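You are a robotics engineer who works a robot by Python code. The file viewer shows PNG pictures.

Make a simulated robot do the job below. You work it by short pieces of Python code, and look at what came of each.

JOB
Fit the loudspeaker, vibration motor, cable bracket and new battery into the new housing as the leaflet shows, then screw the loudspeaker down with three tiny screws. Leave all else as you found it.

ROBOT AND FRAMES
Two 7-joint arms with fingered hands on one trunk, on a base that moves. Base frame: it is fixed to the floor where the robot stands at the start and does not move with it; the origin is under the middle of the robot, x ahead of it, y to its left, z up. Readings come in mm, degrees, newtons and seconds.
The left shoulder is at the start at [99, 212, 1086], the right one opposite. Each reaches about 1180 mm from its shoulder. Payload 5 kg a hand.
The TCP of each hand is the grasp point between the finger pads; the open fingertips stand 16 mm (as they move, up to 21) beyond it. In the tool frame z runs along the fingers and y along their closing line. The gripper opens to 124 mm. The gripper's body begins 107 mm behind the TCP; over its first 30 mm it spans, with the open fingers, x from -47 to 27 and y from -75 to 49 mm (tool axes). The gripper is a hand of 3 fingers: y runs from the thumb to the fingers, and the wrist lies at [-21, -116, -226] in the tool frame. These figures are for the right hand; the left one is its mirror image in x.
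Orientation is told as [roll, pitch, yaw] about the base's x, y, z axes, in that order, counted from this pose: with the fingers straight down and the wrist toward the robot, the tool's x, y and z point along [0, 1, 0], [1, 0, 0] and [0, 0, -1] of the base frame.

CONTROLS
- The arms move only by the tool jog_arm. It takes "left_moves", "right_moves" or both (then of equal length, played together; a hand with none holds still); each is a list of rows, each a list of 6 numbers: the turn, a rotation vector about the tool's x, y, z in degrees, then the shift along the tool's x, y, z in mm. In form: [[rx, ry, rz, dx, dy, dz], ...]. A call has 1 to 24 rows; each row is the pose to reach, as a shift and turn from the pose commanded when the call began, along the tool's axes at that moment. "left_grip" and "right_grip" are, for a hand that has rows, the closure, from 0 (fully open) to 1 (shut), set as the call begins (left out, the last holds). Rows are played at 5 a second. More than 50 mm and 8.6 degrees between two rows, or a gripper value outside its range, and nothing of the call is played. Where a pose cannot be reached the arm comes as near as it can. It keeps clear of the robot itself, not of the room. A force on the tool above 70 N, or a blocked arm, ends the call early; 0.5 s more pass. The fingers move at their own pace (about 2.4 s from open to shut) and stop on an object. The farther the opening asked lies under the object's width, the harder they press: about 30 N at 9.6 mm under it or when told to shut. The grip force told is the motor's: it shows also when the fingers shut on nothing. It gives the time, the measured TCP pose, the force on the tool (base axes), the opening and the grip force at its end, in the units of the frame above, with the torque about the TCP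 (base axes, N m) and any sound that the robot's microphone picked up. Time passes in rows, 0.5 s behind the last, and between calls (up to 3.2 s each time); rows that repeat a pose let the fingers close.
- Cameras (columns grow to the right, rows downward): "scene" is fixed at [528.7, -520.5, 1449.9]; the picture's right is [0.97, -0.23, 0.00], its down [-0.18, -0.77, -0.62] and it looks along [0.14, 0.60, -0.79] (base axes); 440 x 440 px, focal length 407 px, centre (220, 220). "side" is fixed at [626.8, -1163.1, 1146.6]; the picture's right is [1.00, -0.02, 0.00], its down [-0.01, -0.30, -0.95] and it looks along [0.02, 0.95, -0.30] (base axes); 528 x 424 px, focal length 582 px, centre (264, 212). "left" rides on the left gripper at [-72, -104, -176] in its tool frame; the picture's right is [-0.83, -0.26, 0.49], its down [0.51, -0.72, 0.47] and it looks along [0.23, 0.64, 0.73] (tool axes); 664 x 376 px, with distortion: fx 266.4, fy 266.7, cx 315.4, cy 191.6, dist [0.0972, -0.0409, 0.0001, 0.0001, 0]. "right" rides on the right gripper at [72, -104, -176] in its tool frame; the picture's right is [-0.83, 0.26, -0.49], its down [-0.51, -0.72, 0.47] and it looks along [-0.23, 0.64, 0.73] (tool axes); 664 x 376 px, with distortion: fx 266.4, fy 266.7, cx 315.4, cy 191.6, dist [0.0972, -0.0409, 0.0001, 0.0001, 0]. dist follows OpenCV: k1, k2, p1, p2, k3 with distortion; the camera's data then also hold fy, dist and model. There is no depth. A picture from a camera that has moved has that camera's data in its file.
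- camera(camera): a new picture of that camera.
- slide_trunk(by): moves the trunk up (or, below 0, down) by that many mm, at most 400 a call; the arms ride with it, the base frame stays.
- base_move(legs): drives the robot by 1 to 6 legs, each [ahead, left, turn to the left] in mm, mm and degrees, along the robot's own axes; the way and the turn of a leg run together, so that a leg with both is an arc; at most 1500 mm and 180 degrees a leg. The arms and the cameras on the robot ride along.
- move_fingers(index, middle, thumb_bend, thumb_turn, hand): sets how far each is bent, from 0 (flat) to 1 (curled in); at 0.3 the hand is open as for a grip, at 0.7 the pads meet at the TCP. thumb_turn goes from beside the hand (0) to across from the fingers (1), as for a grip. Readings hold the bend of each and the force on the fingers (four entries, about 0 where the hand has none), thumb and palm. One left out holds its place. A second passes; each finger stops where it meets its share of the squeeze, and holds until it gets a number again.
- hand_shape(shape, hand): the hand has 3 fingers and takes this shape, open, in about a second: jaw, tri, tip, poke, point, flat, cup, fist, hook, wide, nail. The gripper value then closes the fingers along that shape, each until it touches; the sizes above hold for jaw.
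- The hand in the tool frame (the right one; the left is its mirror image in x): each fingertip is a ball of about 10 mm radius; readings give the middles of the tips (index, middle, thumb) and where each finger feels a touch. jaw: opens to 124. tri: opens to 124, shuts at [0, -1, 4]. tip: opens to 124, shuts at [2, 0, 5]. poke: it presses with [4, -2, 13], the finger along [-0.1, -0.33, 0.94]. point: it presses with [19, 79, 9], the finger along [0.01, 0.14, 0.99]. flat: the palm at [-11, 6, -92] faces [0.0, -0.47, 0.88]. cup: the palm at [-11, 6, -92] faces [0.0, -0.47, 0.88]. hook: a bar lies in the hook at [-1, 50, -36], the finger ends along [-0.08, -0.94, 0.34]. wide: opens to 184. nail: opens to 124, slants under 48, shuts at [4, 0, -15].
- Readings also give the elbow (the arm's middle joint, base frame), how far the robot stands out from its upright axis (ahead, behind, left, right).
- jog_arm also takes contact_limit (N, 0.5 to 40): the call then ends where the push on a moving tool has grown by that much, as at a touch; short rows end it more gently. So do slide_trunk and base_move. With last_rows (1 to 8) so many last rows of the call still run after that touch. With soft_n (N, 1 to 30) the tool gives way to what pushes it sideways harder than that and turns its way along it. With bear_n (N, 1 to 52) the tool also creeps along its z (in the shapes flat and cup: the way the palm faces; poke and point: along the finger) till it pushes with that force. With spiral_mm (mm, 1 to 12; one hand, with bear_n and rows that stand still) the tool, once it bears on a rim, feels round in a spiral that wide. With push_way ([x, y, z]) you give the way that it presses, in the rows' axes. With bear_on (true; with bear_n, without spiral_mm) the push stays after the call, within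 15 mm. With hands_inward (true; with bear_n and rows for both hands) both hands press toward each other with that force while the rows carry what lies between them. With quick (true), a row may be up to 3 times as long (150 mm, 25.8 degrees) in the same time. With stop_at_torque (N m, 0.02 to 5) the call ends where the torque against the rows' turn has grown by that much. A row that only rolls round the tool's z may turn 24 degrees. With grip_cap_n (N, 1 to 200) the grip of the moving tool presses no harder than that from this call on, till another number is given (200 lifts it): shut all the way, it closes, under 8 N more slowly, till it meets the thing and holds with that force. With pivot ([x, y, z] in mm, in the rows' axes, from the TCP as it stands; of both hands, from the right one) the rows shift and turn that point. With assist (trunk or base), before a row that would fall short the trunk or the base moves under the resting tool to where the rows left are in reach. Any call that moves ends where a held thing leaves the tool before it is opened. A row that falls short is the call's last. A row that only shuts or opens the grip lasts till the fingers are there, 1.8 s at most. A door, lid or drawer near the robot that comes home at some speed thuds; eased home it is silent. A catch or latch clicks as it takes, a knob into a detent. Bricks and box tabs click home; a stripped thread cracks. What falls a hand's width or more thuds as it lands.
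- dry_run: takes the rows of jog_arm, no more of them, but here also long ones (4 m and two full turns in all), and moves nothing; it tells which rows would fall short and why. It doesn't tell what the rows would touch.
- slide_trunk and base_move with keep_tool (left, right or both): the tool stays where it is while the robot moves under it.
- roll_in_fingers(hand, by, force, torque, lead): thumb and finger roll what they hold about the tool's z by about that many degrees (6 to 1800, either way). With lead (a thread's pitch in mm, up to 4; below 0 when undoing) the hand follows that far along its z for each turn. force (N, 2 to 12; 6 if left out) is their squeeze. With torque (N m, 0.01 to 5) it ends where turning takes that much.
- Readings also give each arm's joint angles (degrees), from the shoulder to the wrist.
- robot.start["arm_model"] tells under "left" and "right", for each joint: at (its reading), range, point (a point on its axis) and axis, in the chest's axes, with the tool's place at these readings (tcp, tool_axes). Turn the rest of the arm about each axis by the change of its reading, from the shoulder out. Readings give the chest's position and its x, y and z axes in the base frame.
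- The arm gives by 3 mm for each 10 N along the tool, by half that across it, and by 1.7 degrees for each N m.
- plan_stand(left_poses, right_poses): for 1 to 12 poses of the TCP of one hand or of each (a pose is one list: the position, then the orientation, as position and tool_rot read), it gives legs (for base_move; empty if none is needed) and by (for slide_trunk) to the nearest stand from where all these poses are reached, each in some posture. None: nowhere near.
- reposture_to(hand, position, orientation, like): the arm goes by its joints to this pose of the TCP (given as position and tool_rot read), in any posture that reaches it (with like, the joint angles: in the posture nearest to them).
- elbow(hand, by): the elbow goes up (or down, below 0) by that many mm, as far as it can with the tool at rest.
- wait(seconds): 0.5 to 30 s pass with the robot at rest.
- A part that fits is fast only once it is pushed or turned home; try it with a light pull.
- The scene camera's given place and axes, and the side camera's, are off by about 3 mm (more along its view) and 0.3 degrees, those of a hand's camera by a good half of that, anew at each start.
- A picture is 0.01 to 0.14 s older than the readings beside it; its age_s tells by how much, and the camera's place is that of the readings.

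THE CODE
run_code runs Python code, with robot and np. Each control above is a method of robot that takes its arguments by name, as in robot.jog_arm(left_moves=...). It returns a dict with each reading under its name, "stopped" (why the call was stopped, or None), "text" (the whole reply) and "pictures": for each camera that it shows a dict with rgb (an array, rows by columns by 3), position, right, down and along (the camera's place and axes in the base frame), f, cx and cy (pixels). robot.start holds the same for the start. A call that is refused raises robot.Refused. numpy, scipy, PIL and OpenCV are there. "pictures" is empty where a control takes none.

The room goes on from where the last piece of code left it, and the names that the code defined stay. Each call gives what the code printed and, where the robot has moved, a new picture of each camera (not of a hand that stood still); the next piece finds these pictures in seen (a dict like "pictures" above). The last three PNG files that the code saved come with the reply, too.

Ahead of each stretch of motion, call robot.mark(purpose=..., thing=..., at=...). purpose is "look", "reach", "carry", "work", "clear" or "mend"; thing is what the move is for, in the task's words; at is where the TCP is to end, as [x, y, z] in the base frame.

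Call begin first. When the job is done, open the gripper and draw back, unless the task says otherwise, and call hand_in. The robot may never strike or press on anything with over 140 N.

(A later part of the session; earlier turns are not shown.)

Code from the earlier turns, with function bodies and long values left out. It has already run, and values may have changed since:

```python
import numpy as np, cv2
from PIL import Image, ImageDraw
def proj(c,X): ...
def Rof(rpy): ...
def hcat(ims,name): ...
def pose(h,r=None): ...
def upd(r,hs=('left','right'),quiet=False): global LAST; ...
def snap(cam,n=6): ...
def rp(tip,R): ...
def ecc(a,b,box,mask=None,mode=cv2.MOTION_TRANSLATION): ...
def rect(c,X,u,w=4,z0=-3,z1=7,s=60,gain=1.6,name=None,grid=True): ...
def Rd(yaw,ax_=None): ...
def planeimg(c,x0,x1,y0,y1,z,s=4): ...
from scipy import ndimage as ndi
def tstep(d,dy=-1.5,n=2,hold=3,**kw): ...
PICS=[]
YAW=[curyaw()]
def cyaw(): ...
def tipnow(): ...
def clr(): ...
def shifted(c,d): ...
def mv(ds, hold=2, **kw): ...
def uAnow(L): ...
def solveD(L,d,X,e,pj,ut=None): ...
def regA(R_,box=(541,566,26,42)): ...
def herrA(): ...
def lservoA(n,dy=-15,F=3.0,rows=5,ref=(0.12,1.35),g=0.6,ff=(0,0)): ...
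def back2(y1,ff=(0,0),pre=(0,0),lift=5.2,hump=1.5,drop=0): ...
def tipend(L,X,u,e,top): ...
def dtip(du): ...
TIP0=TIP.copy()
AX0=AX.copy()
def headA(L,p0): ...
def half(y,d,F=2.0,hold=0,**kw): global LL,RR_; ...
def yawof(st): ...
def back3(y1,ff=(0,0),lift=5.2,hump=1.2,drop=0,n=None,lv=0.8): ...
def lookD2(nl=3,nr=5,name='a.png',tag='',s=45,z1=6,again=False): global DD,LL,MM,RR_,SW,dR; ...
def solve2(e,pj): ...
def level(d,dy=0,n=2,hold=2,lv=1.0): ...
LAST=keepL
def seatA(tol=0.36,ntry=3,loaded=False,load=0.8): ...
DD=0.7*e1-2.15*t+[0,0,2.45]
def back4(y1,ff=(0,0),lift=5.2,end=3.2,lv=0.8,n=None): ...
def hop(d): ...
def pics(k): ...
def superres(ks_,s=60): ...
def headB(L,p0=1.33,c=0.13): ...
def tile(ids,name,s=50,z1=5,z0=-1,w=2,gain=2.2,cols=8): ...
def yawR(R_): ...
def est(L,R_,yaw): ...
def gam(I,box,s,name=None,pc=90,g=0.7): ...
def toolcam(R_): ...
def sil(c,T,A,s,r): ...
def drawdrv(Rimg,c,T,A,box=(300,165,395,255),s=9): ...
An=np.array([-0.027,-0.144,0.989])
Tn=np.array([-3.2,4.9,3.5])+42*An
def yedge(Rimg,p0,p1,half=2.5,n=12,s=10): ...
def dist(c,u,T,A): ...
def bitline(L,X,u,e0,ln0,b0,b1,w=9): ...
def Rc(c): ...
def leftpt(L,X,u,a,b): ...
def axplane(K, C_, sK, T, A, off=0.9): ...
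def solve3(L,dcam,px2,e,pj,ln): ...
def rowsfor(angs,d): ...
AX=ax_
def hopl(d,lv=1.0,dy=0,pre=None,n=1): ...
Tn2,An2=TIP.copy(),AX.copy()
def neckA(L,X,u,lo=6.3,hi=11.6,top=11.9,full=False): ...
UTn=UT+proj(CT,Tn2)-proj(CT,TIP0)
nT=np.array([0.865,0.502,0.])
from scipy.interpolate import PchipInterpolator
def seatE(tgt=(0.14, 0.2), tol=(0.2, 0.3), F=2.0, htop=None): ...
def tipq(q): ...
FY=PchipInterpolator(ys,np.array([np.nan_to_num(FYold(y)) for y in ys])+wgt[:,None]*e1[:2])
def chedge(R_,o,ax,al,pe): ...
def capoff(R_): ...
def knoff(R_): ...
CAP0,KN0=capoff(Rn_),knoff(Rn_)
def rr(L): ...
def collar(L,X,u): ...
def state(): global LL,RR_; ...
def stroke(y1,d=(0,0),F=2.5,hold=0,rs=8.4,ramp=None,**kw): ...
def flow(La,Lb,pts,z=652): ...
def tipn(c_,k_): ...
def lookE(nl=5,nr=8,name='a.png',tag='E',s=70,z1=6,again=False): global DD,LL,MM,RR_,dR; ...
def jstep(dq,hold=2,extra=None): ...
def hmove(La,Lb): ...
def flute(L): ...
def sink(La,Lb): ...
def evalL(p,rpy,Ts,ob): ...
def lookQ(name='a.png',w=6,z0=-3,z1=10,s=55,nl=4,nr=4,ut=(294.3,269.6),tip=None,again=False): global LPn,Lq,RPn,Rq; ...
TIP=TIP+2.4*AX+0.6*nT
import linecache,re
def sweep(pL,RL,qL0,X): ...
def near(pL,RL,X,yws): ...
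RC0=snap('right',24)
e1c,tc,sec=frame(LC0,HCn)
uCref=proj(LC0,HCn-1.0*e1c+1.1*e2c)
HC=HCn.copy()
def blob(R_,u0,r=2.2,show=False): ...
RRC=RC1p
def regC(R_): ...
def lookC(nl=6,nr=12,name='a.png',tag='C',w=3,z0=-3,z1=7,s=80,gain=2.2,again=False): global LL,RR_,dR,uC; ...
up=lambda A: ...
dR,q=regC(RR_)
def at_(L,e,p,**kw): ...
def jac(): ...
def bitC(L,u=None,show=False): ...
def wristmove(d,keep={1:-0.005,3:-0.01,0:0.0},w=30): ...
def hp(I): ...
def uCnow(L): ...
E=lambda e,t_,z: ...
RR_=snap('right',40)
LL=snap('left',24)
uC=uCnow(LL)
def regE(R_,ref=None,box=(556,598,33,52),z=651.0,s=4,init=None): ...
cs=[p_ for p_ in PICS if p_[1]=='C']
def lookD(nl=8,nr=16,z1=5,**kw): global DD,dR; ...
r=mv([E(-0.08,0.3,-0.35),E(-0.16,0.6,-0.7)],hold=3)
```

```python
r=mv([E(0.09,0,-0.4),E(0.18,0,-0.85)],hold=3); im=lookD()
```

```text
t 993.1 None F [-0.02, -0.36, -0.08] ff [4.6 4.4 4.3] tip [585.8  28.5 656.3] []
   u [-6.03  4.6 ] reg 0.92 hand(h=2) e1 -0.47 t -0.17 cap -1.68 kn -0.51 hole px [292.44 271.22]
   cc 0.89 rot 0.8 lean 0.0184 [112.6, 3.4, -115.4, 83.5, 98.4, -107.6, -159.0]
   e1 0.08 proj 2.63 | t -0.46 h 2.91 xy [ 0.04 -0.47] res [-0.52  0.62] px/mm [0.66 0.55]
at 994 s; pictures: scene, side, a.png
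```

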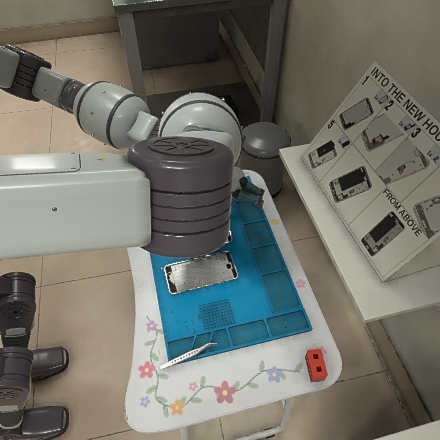

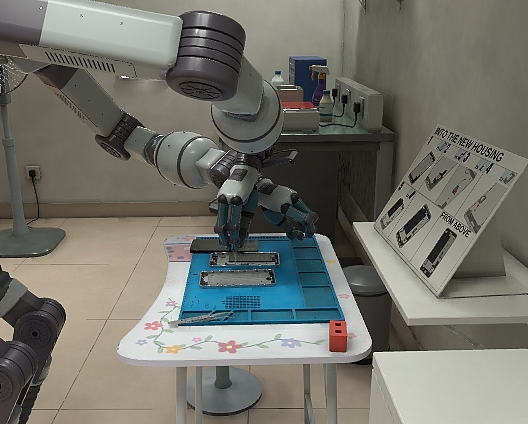

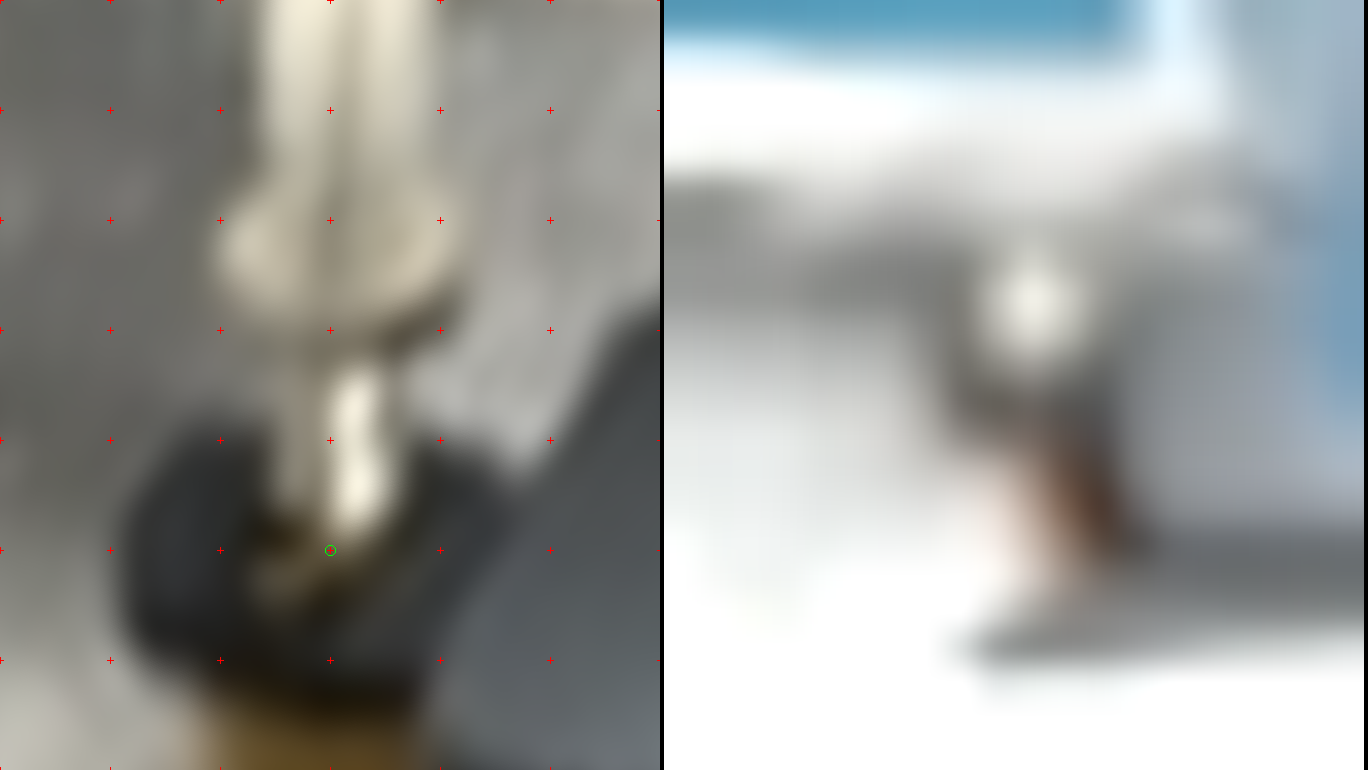

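```python
cs=[p_ for p_ in PICS if p_[1]=='C']
ref=cs[-1][3]
for p_ in cs[-3:]+cs[:2]+cs[3:7]+cs[11:13]:
    R_=p_[3]; d,cc,th,o=regE(R_); sh=ecc(ref,R_,(288,276,312,292)); st=p_[2]['st']; print(p_[0],'direct',np.round(sh[0],2),'via reg',(proj(d,np.array([578,38,651.]))-proj(regE(ref)[0],np.array([578,38,651.]))).round(2),'thumb',ecc(ref,R_,(300,243,335,275))[0].round(2),st['right_position'],st['right_tool_rot'])
hcat([gam(p_[3]['rgb'],(283,260,315,296),14,pc=85) for p_ in cs[-3:]],'a.png')
```

```text
990.9 direct [-0.66  0.64] via reg [-0.73  0.56] thumb [-0.02  0.05] [591.7, 31.9, 703.1] [2.5, -9.2, -118.3]
992.0 direct [-0.73 -0.64] via reg [-0.71 -0.6 ] thumb [ 0.02 -0.  ] [591.4, 34.1, 704.6] [2.5, -9.2, -118.3]
993.1 direct [0. 0.] via reg [0. 0.] thumb [0. 0.] [590.4, 32.3, 703.0] [2.5, -9.2, -118.3]
937.6 direct [-1.66  1.55] via reg [-1.27  1.16] thumb [ 0.16 -0.21] [588.3, 33.2, 704.3] [2.1, -9.2, -114.0]
938.7 direct [-0.84  1.24] via reg [-0.68  0.71] thumb [ 0.19 -0.17] [588.4, 32.8, 702.4] [2.1, -9.2, -114.0]
941.1 direct [-2.24 -0.78] via reg [-1.79 -1.08] thumb [ 0.07 -0.13] [588.0, 34.1, 703.4] [2.1, -9.2, -114.0]
942.2 direct [-0.89  0.74] via reg [-0.71  0.37] thumb [ 0.12 -0.17] [589.2, 32.4, 703.1] [2.1, -9.2, -114.0]
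943.4 direct [-0.9  -0.72] via reg [-0.58 -0.99] thumb [ 0.12 -0.13] [588.6, 34.7, 702.5] [2.1, -9.2, -114.0]
944.7 direct [-0.91 -0.7 ] via reg [-0.53 -0.91] thumb [ 0.15 -0.11] [588.6, 34.6, 702.5] [2.1, -9.2, -114.0]
985.4 direct [-0.38  0.07] via reg [-0.79  0.18] thumb [ 0.12 -0.1 ] [592.3, 32.9, 702.7] [2.1, -9.2, -114.0]
986.5 direct [-0.78 -0.89] via reg [-0.96 -0.8 ] thumb [ 0.11 -0.09] [590.4, 35.4, 705.0] [2.4, -9.2, -115.8]
at 994 s; pictures: a.png
```

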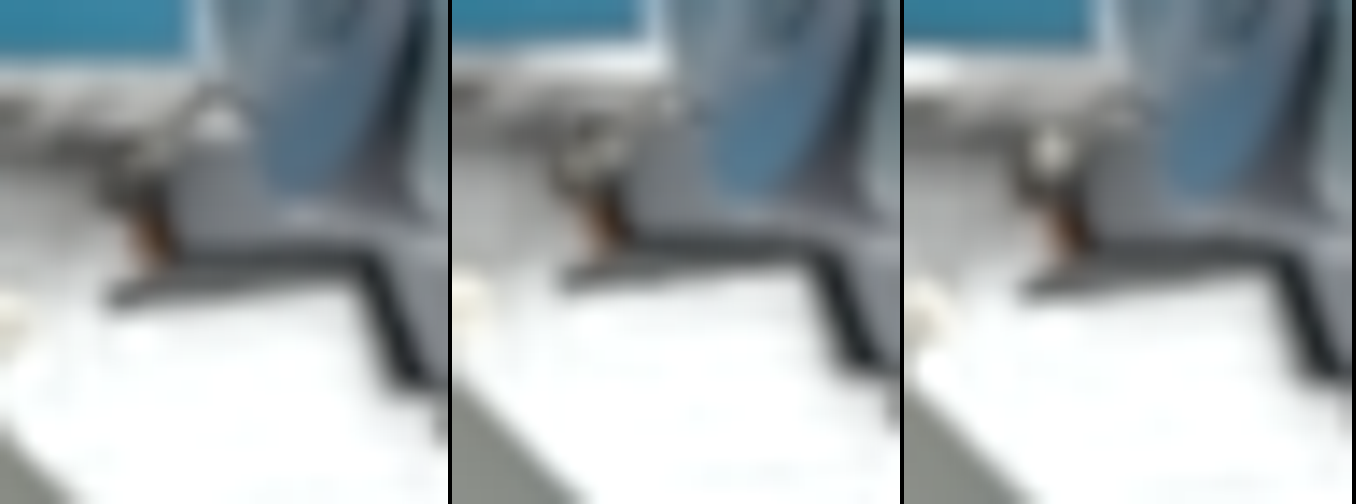

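```python
r=mv([E(0,0.35,-0.1),E(0,0.45,-0.35),E(0,0.5,-0.65)],hold=3); im=lookD(nl=4,nr=4)
```

```text
t 995.0 None F [0.07, 0.38, -0.35] ff [4.7 4.4 4.2] tip [585.6  31.3 656.1] []
   u [-6.22  4.46] reg 0.83 hand(h=2) e1 -0.50 t 1.66 cap -0.99 kn -0.80 hole px [291.63 269.4 ]
   cc 0.8 rot 0.68 lean 0.0194 [112.6, 2.9, -116.1, 83.2, 98.7, -107.1, -159.1]
   e1 0.67 proj 0.95 | t 1.16 h 2.02 xy [-0.96  0.94] res [-0.53  0.64] px/mm [0.64 0.54]
at 995 s; pictures: scene, side, a.png
```

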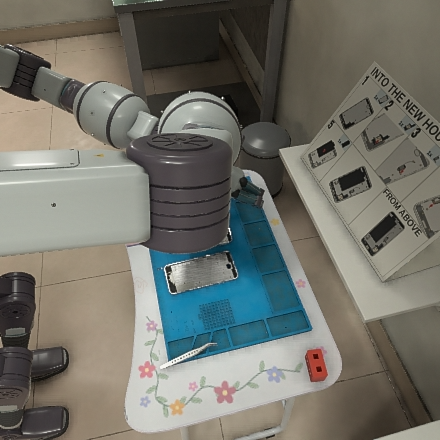

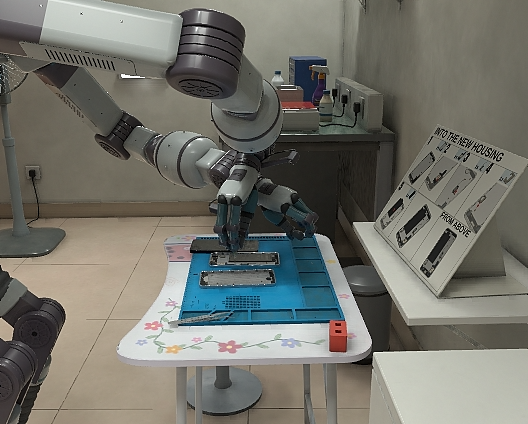

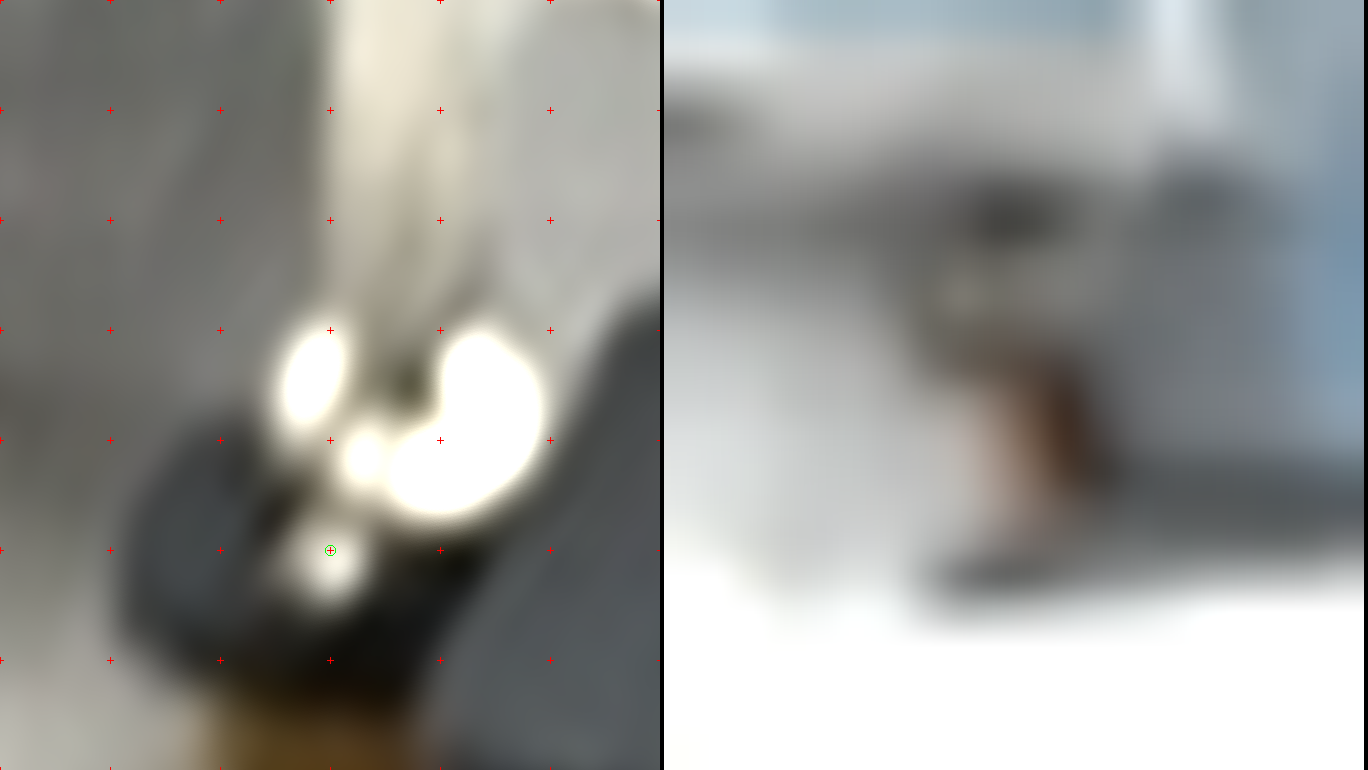

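```python
r=mv([E(-0.2,-0.17,0),E(-0.4,-0.33,-0.05)],hold=3); im=lookD(nl=4,nr=4)
```

```text
t 996.4 None F [-0.06, -0.16, -0.54] ff [4.7 4.4 4.3] tip [587.5  31.3 655.2] []
   u [-6.3   4.36] reg 0.81 hand(h=2) e1 -1.43 t 1.16 cap -2.02 kn -0.59 hole px [292.65 269.6 ]
   cc 0.78 rot 0.79 lean 0.0155 [112.6, 3.0, -116.1, 83.0, 98.7, -107.1, -159.2]
   e1 -0.21 proj 1.25 | t 0.66 h 2.02 xy [0.03 0.69] res [-0.56  0.67] px/mm [0.65 0.54]
at 996 s; pictures: scene, side, a.png
```

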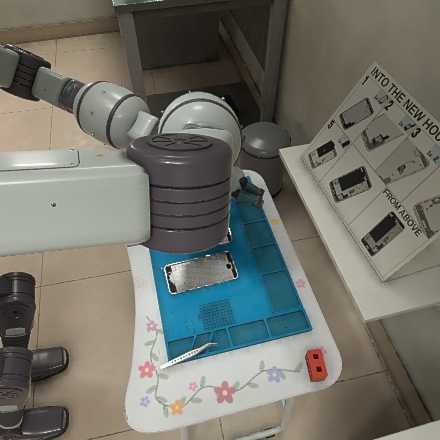

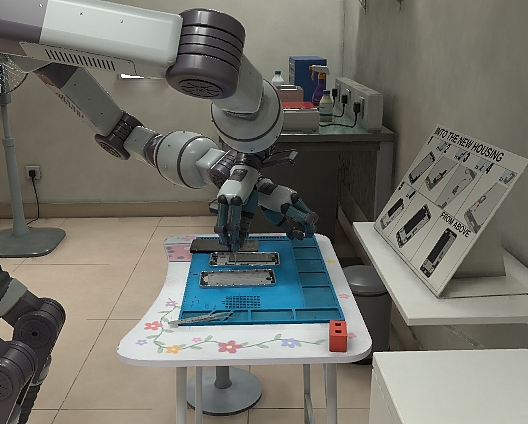

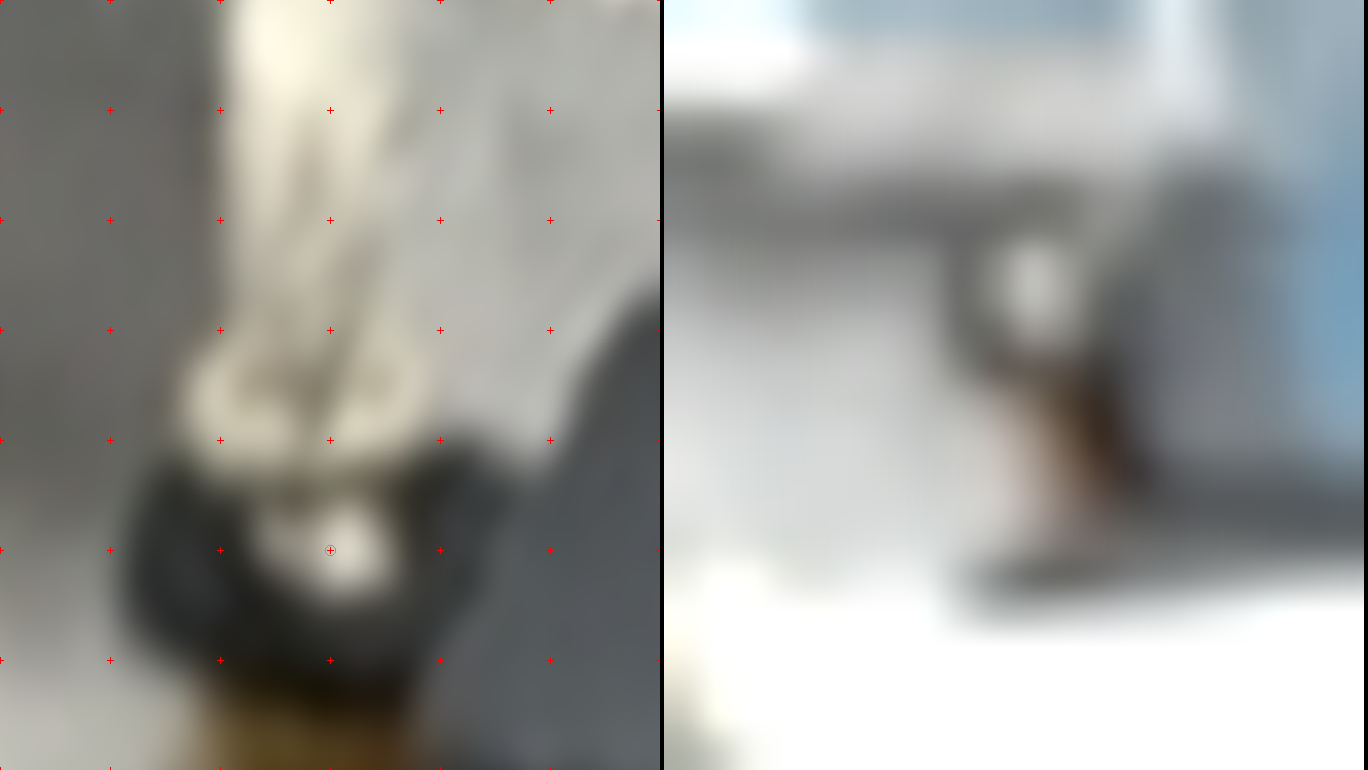

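```python
robot.mark(purpose='work',thing='third tiny screw (start the thread and drive it)',at=[float(x) for x in pose('right')[0]+[0,0,-2]])
r=tstep(E(0.1,-0.15,-1.0),dy=-4,n=3,hold=2); im=lookD(nl=4,nr=4)
```

```text
t 997.5 yaw -121.8 None F [-0.46, 0.01, 1.94] ff [4.7 4.6 4.6]
   u [-6.57  4.74] reg 0.75 hand(h=2) e1 -1.20 t 1.15 cap -1.68 kn -0.71 hole px [292.37 269.66]
   cc 0.72 rot 0.32 lean 0.0263 [112.0, 3.4, -115.2, 81.9, 100.2, -107.1, -157.0]
   e1 -0.07 proj 1.04 | t 0.61 h 1.73 xy [-0.09  0.61] res [-0.46  0.61] px/mm [0.7  0.52]
at 998 s; pictures: scene, right, side, a.png
```

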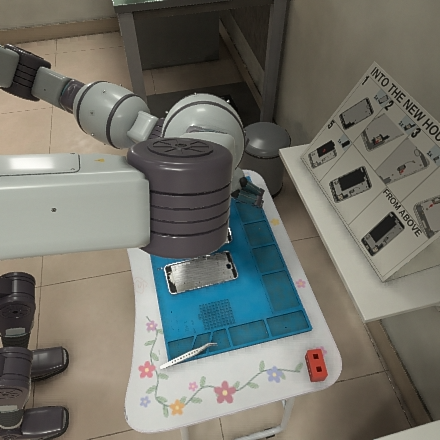

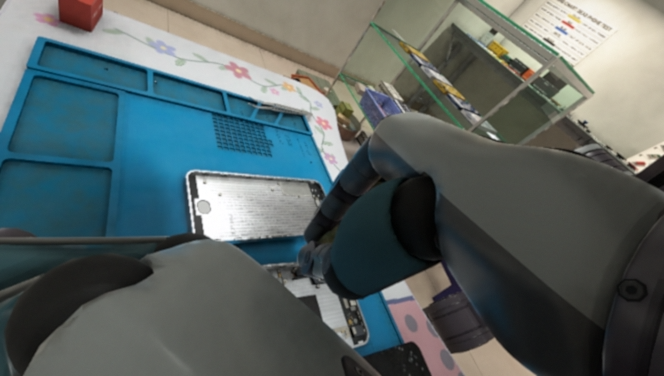

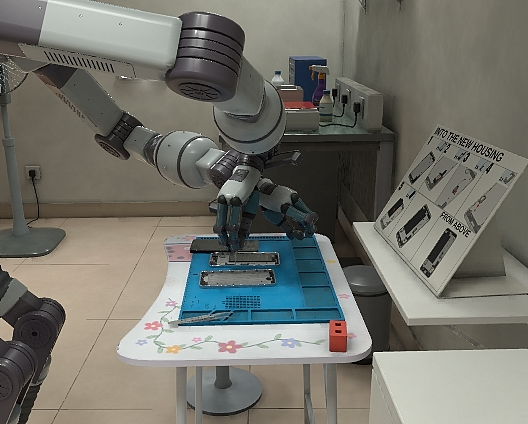

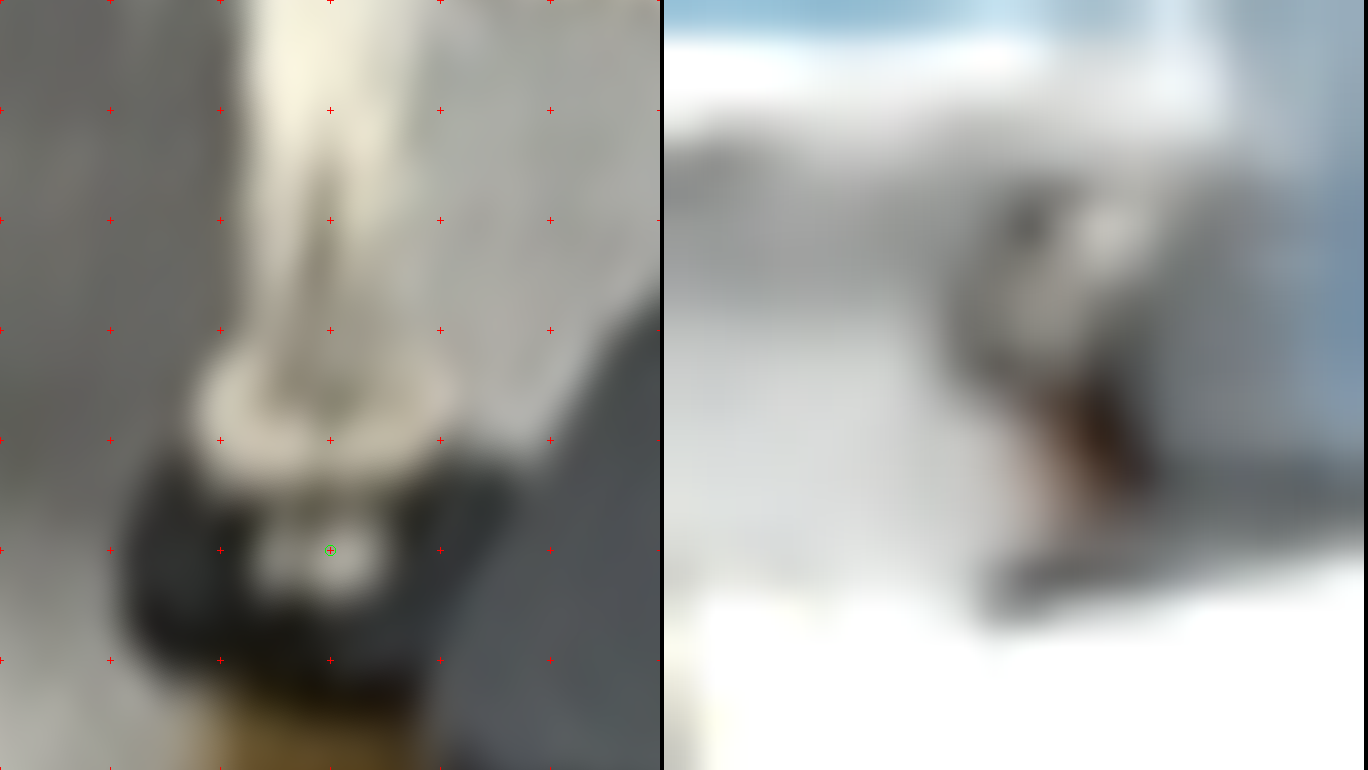

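```python
print(TIP,TIP0,Tn,Tn2,UTn,AX,AX0,An,An2)
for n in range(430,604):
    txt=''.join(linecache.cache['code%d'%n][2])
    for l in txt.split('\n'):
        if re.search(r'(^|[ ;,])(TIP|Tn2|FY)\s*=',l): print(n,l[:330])
cs=[p_ for p_ in PICS if p_[1]=='C']
def tiptool(p_,Pw):
    d=regE(p_[3])[0]; st=p_[3]['st']; R=Rof(st['right_tool_rot']); off=d['position']-p_[3]['position']; p=np.array(st['right_position'])+off
    return (R.T@(Pw-p)).round(2), off.round(2)
for i,(e,t_,h) in ((0,(0.02,-0.7,4.19)),(1,(0.03,-0.76,3.07)),(3,(0.46,1.07,3.07)),(15,(0.19,-0.76,4.3)),(16,(-0.34,0.23,4.24)),(17,(0.08,-0.71,2.73))):
    print(cs[i][0],tiptool(cs[i],HC+E(e,t_,h-0.4)))
blob(RC0,(290,276))
```

```text
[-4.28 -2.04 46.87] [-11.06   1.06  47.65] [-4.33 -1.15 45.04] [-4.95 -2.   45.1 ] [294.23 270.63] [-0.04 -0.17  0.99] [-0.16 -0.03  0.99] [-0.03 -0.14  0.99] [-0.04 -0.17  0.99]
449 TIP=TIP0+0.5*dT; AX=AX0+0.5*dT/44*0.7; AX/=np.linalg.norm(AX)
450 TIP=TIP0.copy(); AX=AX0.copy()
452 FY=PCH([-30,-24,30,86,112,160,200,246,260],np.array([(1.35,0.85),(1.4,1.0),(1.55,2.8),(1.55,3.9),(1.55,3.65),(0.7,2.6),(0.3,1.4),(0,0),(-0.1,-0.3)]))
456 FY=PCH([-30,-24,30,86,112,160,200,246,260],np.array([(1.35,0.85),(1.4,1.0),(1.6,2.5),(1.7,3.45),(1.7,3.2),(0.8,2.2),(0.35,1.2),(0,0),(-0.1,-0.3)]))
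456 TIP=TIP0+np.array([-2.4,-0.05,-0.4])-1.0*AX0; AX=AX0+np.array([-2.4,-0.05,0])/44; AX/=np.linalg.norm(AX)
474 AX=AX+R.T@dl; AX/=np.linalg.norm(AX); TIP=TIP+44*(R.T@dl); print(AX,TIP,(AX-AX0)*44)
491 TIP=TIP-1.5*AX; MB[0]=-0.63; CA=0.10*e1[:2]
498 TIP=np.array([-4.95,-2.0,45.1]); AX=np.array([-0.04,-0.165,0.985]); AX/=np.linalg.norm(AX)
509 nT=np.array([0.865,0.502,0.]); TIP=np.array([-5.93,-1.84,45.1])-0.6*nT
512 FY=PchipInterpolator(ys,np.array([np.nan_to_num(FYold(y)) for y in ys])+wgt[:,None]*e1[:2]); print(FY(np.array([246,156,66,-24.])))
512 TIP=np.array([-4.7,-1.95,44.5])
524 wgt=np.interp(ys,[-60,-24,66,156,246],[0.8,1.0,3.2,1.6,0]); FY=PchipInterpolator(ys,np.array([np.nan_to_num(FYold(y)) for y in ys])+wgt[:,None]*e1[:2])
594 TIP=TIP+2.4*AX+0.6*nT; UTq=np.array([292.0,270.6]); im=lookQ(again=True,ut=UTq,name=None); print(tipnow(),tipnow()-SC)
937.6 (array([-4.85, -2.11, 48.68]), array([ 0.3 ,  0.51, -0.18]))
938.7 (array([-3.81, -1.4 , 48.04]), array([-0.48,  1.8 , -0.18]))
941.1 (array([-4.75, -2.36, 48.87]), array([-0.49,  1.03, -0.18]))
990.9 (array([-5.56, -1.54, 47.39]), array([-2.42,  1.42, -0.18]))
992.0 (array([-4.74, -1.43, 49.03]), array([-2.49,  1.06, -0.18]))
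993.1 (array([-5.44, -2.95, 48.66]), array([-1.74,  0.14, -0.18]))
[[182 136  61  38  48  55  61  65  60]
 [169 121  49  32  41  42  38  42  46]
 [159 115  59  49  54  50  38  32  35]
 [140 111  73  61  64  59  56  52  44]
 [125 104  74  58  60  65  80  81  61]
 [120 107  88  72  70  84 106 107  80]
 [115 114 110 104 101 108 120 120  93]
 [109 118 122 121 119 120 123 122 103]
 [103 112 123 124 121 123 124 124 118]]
at 998 s; pictures: none, as the robot has not moved
```

```python
LEAN0=0.018; CAPC=-1.4
def stC(nl=4,nr=10,tag='C2',s=60):
    global LL,RR_,uC
    LL=snap('left',nl); RR_=snap('right',nr); uC=uCnow(LL); e,ln,sn=bitC(LL,uC); c_,k_=capoff(RR_)-CAP0,knoff(RR_)-KN0; p,R=pose('right')
    n=(R@nT)[:2]; n/=np.linalg.norm(n); lh=-(R@AX)@e1c; oe=(ln-LEAN0)*40+e; on=0.6*(c_-CAPC)+e*(e1c[:2]@n)
    A=np.array([e1c[:2]/0.25,n/0.4,[1/1.2,0],[0,1/1.2]]); er=np.linalg.lstsq(A,np.array([oe/0.25,on/0.4,0,0]),rcond=None)[0]
    print('   yaw %.0f u'%cyaw(),(uC-uCref).round(1),'e1 %.2f pj %.2f lean %.3f (hand %.3f) cap %.2f kn %.2f | off e1 %.2f n %.2f'%(e,sn-6.42,ln,lh,c_,k_,oe,on),'err',er.round(2),'F',LAST.get('right_mean force'))
    PICS.append((LAST['t'],tag,LL,RR_,None,LAST.get('right_mean force'))); im=rect(LL,HC,uC,w=3,z0=-3,z1=4,s=s,gain=2.2); ImageDraw.Draw(im).text((3,3),'%.0f'%cyaw(),fill='yellow')
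    return er,e,sn-6.42,im
def lservoC(n,er,dy=-15,F=2.6,rows=4,g=0.6,ref=1.1):
    ims=[]
    for k in range(n):
        fz=LAST['right_mean force'][2]+0.3; y0=cyaw()
        d=np.r_[FY(y0+dy)-FY(y0)-g*np.clip(er,-1.5,1.5),np.clip(-0.25*(F-fz),-0.5,0.5)]; print('  d',d.round(2))
        r=tstep(d,dy=dy,n=rows,hold=2); YAW[0]=y0+dy; er,e,pj,im=stC(); ims.append(im)
        if abs(e)>0.45 or abs(pj-ref)>0.45 or r['stopped'] or np.hypot(*er)>1.3: break
    hcat(ims,'a.png'); return er
YAW[0]=238; er,e,pj,im=stC(); er=lservoC(2,er)
```

```text
yaw 238 u [-6.6  4.7] e1 -0.07 pj 1.07 lean 0.026 (hand 0.007) cap -1.29 kn -0.39 | off e1 0.25 n 0.08 err [-0.2  -0.18] F [-0.46, 0.01, 1.94]
  d [-0.02  0.35 -0.09]
t 999.1 yaw -137.0 None F [-0.55, -0.22, 1.13] ff [4.8 4.6 4.4]
   yaw 223 u [-6.3  4.6] e1 -0.14 pj 0.95 lean -0.004 (hand 0.002) cap -2.20 kn -0.78 | off e1 -1.01 n -0.48 err [0.82 0.64] F [-0.55, -0.22, 1.13]
  d [-0.61 -0.12 -0.29]
t 1001.2 yaw -151.6 None F [0.0, 0.04, 2.53] ff [4.9 4.6 4.5]
   yaw 208 u [-6.2  5.2] e1 0.22 pj 1.04 lean 0.007 (hand 0.004) cap -2.15 kn -0.92 | off e1 -0.23 n -0.38 err [0.14 0.34] F [0.0, 0.04, 2.53]
at 1001 s; pictures: scene, right, side, a.png
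```

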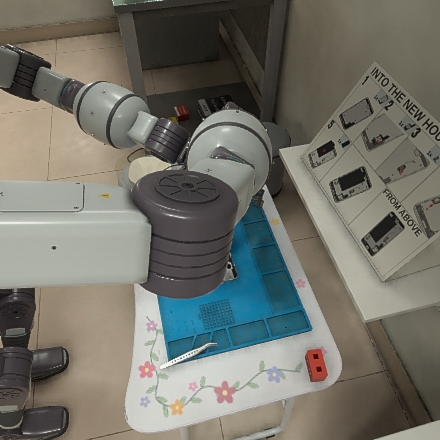

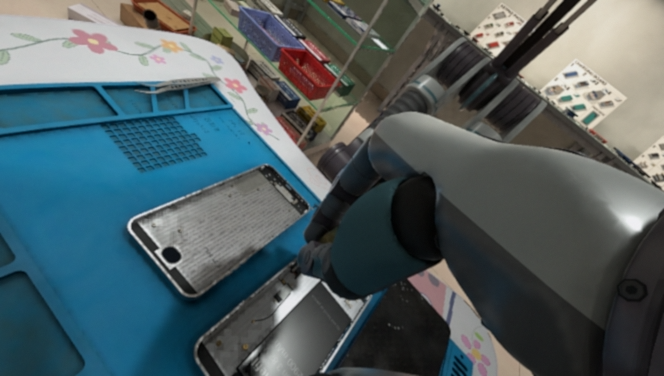

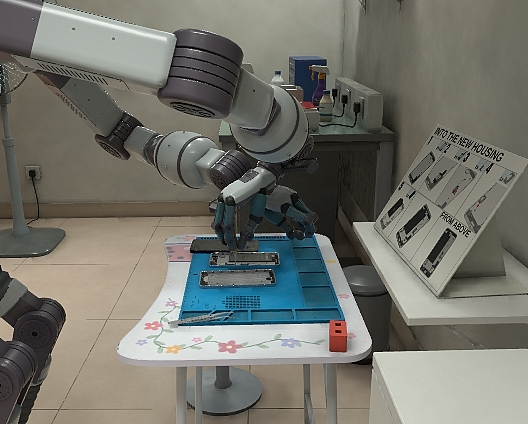

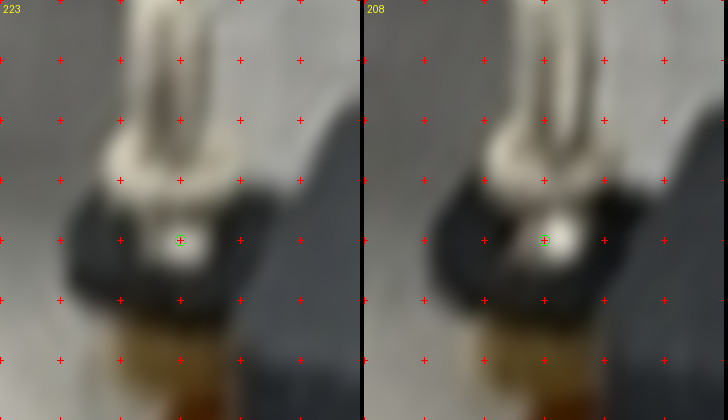

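```python
LEAN0=0.012; er=lservoC(3,er,F=2.7,g=0.5,ref=1.05)
```

```text
d [-0.16  0.09  0.03]
t 1002.5 yaw -167.0 None F [0.53, -0.04, 3.09] ff [4.8 4.7 4.7]
   yaw 193 u [-6.1  5.1] e1 0.30 pj 1.04 lean 0.009 (hand -0.002) cap -1.53 kn -0.52 | off e1 0.19 n 0.08 err [-0.18 -0.03] F [0.53, -0.04, 3.09]
  d [0.03 0.26 0.17]
t 1003.9 yaw 178.1 None F [0.25, 0.53, 0.84] ff [5.1 4.5 4.7]
   yaw 178 u [-6.1  4.9] e1 0.25 pj 0.92 lean -0.014 (hand 0.000) cap -2.29 kn -0.92 | off e1 -0.80 n -0.35 err [ 0.79 -0.03] F [0.25, 0.53, 0.84]
  d [-0.44  0.25 -0.39]
t 1005.4 yaw 163.0 None F [0.12, 0.33, 3.39] ff [5.  4.7 4.7]
   yaw 163 u [-6.3  5.1] e1 0.32 pj 0.80 lean -0.009 (hand 0.001) cap -1.97 kn -0.66 | off e1 -0.51 n -0.06 err [ 0.56 -0.34] F [0.12, 0.33, 3.39]
at 1006 s; pictures: scene, right, side, a.png
```

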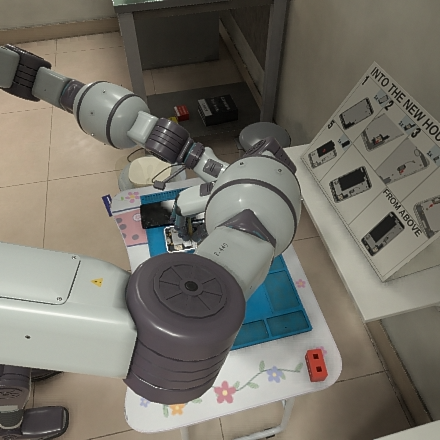

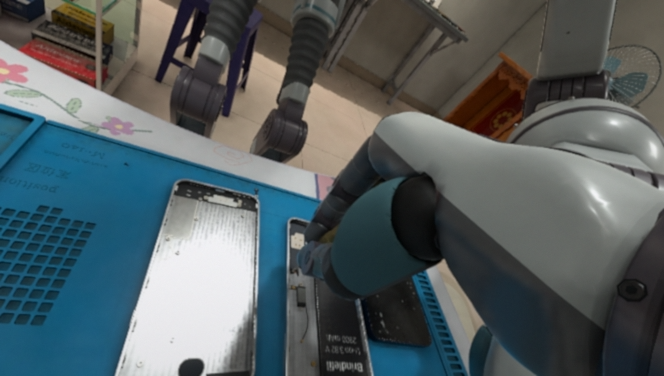

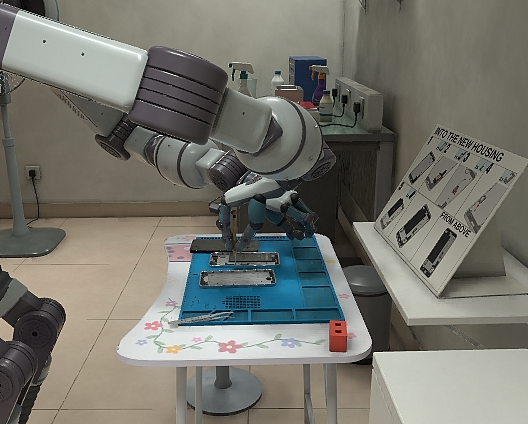

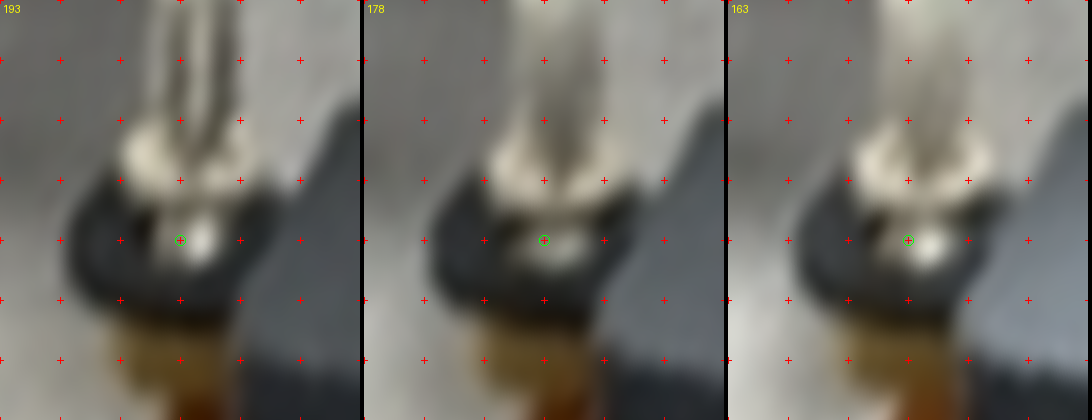

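```python
def strokeC(y1,d=(0,0),F=2.3,hold=0,rs=8.4,ramp=None,look=True,**kw):
    p,R0_=pose('right'); y0=cyaw(); dy=y1-y0; n=max(int(np.ceil(abs(dy)/rs)),1); rows=[]; up=-AX
    for k in list(range(1,n+1))+[n]*hold:
        s_=np.r_[FY(y0+dy*k/n)-FY(y0)+np.array(d[:2])*min(k/(ramp or n),1),0]; rows.append([float(x) for x in np.r_[up*dy*k/n,R0_.T@s_]])
    r=robot.jog_arm(right_moves=rows,pivot=[float(x) for x in TIP],bear_n=F,push_way=[float(x) for x in AX],**kw); upd(r,('right',),quiet=True); YAW[0]=y1
    print('t',r['t'],'yaw %.1f'%cyaw(),r['stopped'],'F',r.get('right_mean force') or r['right_wrist_force'],'ff',np.array(r['right_finger forces'])[[0,1,4]],'tip',tipnow().round(1),[l for l in r['text'].split('\n') if 'sound' in l or 'heard' in l or 'short' in l])
    if look: return stC(nl=6,s=90)
er,e,pj,im=strokeC(121,d=(-0.5,0.1),ramp=3); im.save('a.png')
```

```text
t 1007.3 yaw 121.1 None F [0.3, -0.3, 2.4] ff [5.1 4.9 5. ] tip [584.9  30.6 655.1] []
   yaw 121 u [-6.3  5.3] e1 0.23 pj 0.80 lean -0.012 (hand -0.003) cap -0.79 kn -0.56 | off e1 -0.74 n 0.59 err [0.05 1.55] F None
at 1007 s; pictures: scene, right, side, a.png
```

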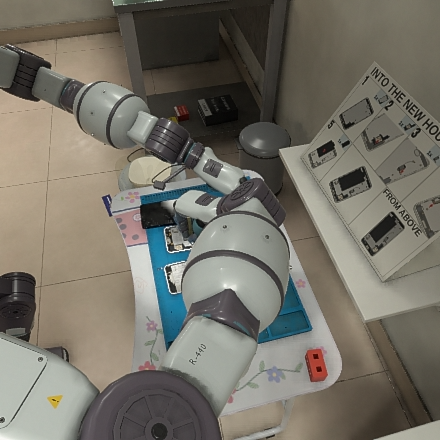

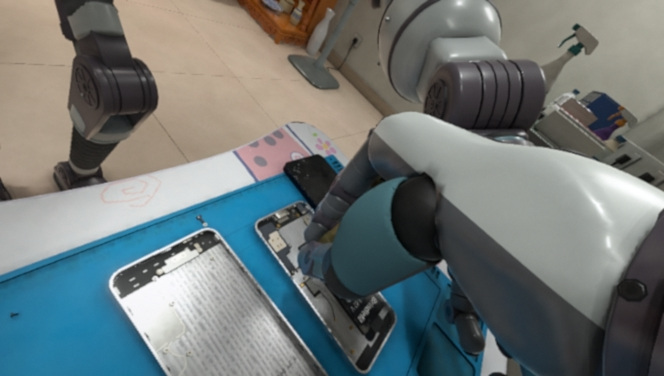

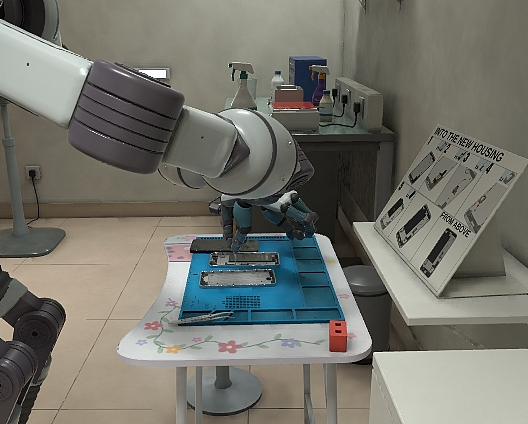

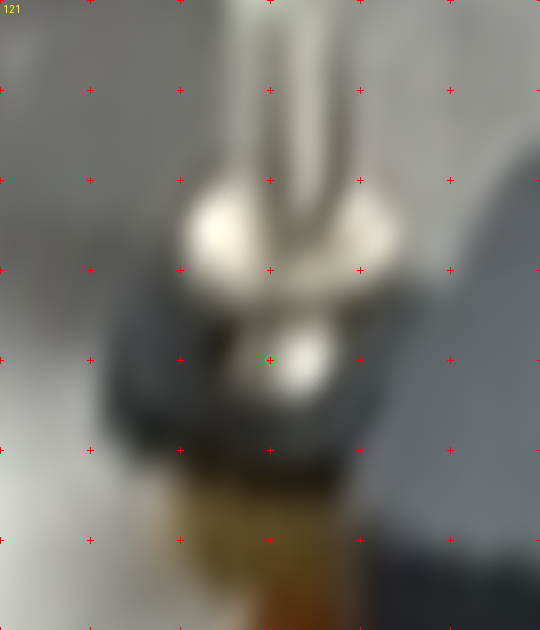

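```python
er,e,pj,im=strokeC(54); ims=[im]
if abs(e-0.25)<0.25 and abs(pj-0.8)<0.3:
    er,e,pj,im=strokeC(-24); ims.append(im)
hcat(ims,'a.png'); print(LAST['right_joint angles']); clr()
```

```text
t 1009.4 yaw 53.9 None F [-0.3, -0.4, 2.5] ff [4.9 4.5 4.7] tip [584.7  32.  655.4] []
   yaw 54 u [-5.7  5.1] e1 0.30 pj 0.89 lean 0.004 (hand -0.003) cap 1.29 kn -0.24 | off e1 -0.00 n 1.66 err [-0.41  1.45] F None
t 1012.0 yaw -24.2 None F [1.0, -0.3, 2.3] ff [5.1 4.4 4.9] tip [584.8  28.6 654.7] []
   yaw -24 u [-5.9  4.1] e1 0.35 pj 1.01 lean 0.015 (hand -0.003) cap -1.62 kn -0.75 | off e1 0.45 n -0.46 err [-0.4  -0.19] F None
[63.1, 21.3, -71.0, 118.7, -9.7, -109.6, 89.3]
env {'left': 14, 'right': 46} mutual 47
at 1012 s; pictures: scene, right, side, a.png
```

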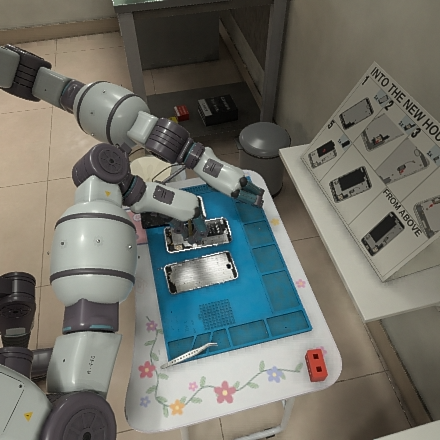

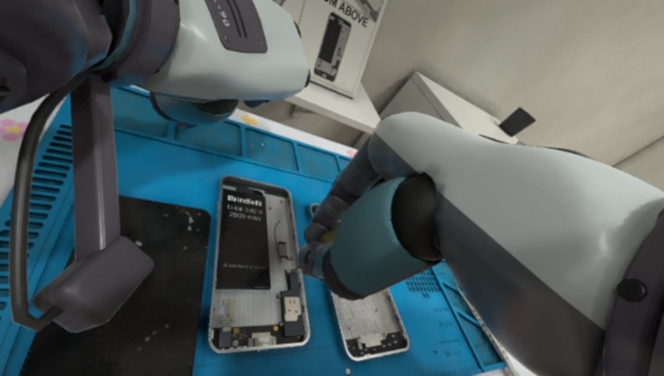

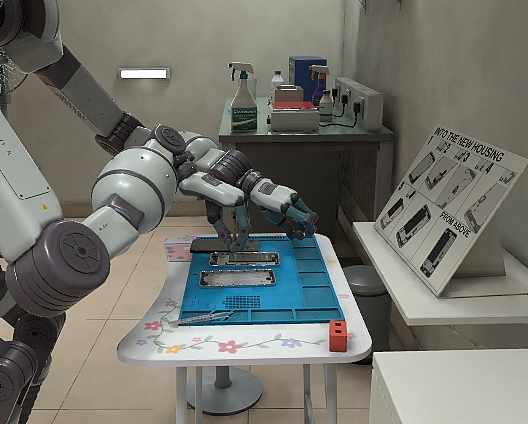

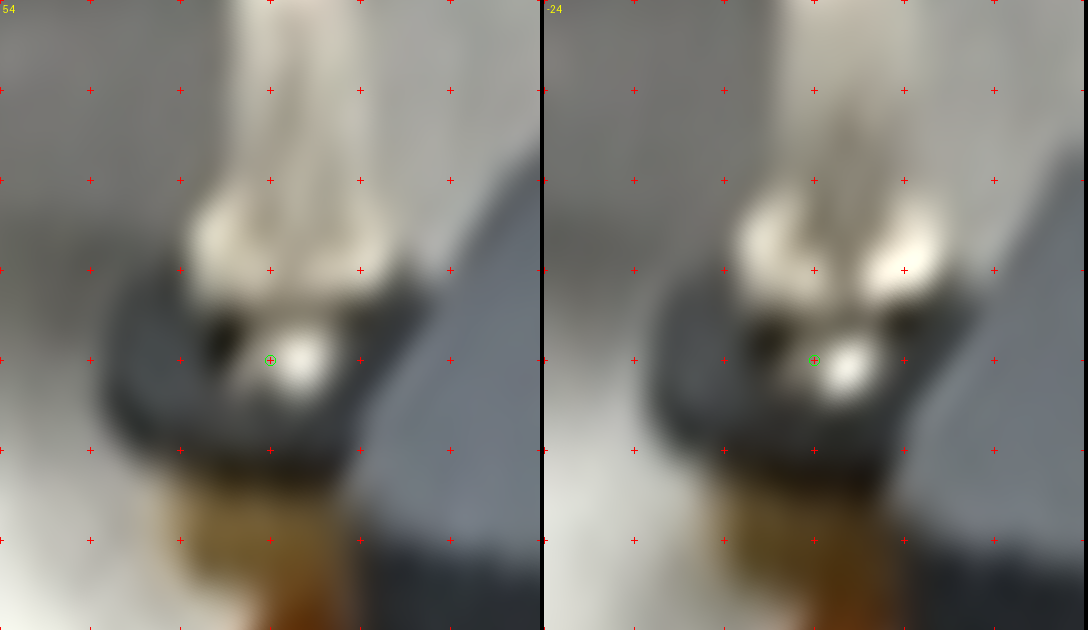

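```python
FYA=FY; ys=np.array([-60,-24,12,54,84,120,170,215,246,280.]); ex=np.array([(-1.1,0),(-1.1,-0.25),(-1.0,-1.0),(-0.9,-1.5),(-1.05,-1.3),(-1.2,-0.9),(-1.0,-0.45),(-0.55,-0.45),(0,0),(0.3,0.3)])
FY=PchipInterpolator(ys,FYA(ys)+ex)
robot.mark(purpose='work',thing='third tiny screw (wind the wrist back for the next stroke)',at=[float(x) for x in rp(HC+[2.5,0,6],Rd(246))])
r=back4(246,ff=(-0.7,1.1),lift=4.8,end=6.0); im=lookD(z1=7)
```

```text
BACK t 1017.1 yaw 246.3 lean [-0. -0.] None ff [4.2 3.4 4. ] tip [586.6  31.7 659.5] elbow [547.4, -209.1, 1096.1] []
   u [-5.49  4.28] reg 0.91 hand(h=2) e1 1.72 t 0.20 cap -1.06 kn -0.39 hole px [290.36 271.46]
   cc 0.9 rot 1.07 lean 0.0091 [111.3, 3.5, -113.8, 84.5, 94.6, -110.2, -161.4]
   e1 0.25 proj 3.35 | t 0.96 h 4.82 xy [-0.49  0.86] res [ 0.1  -0.11] px/mm [0.59 0.56]
at 1017 s; pictures: scene, right, side, a.png
```

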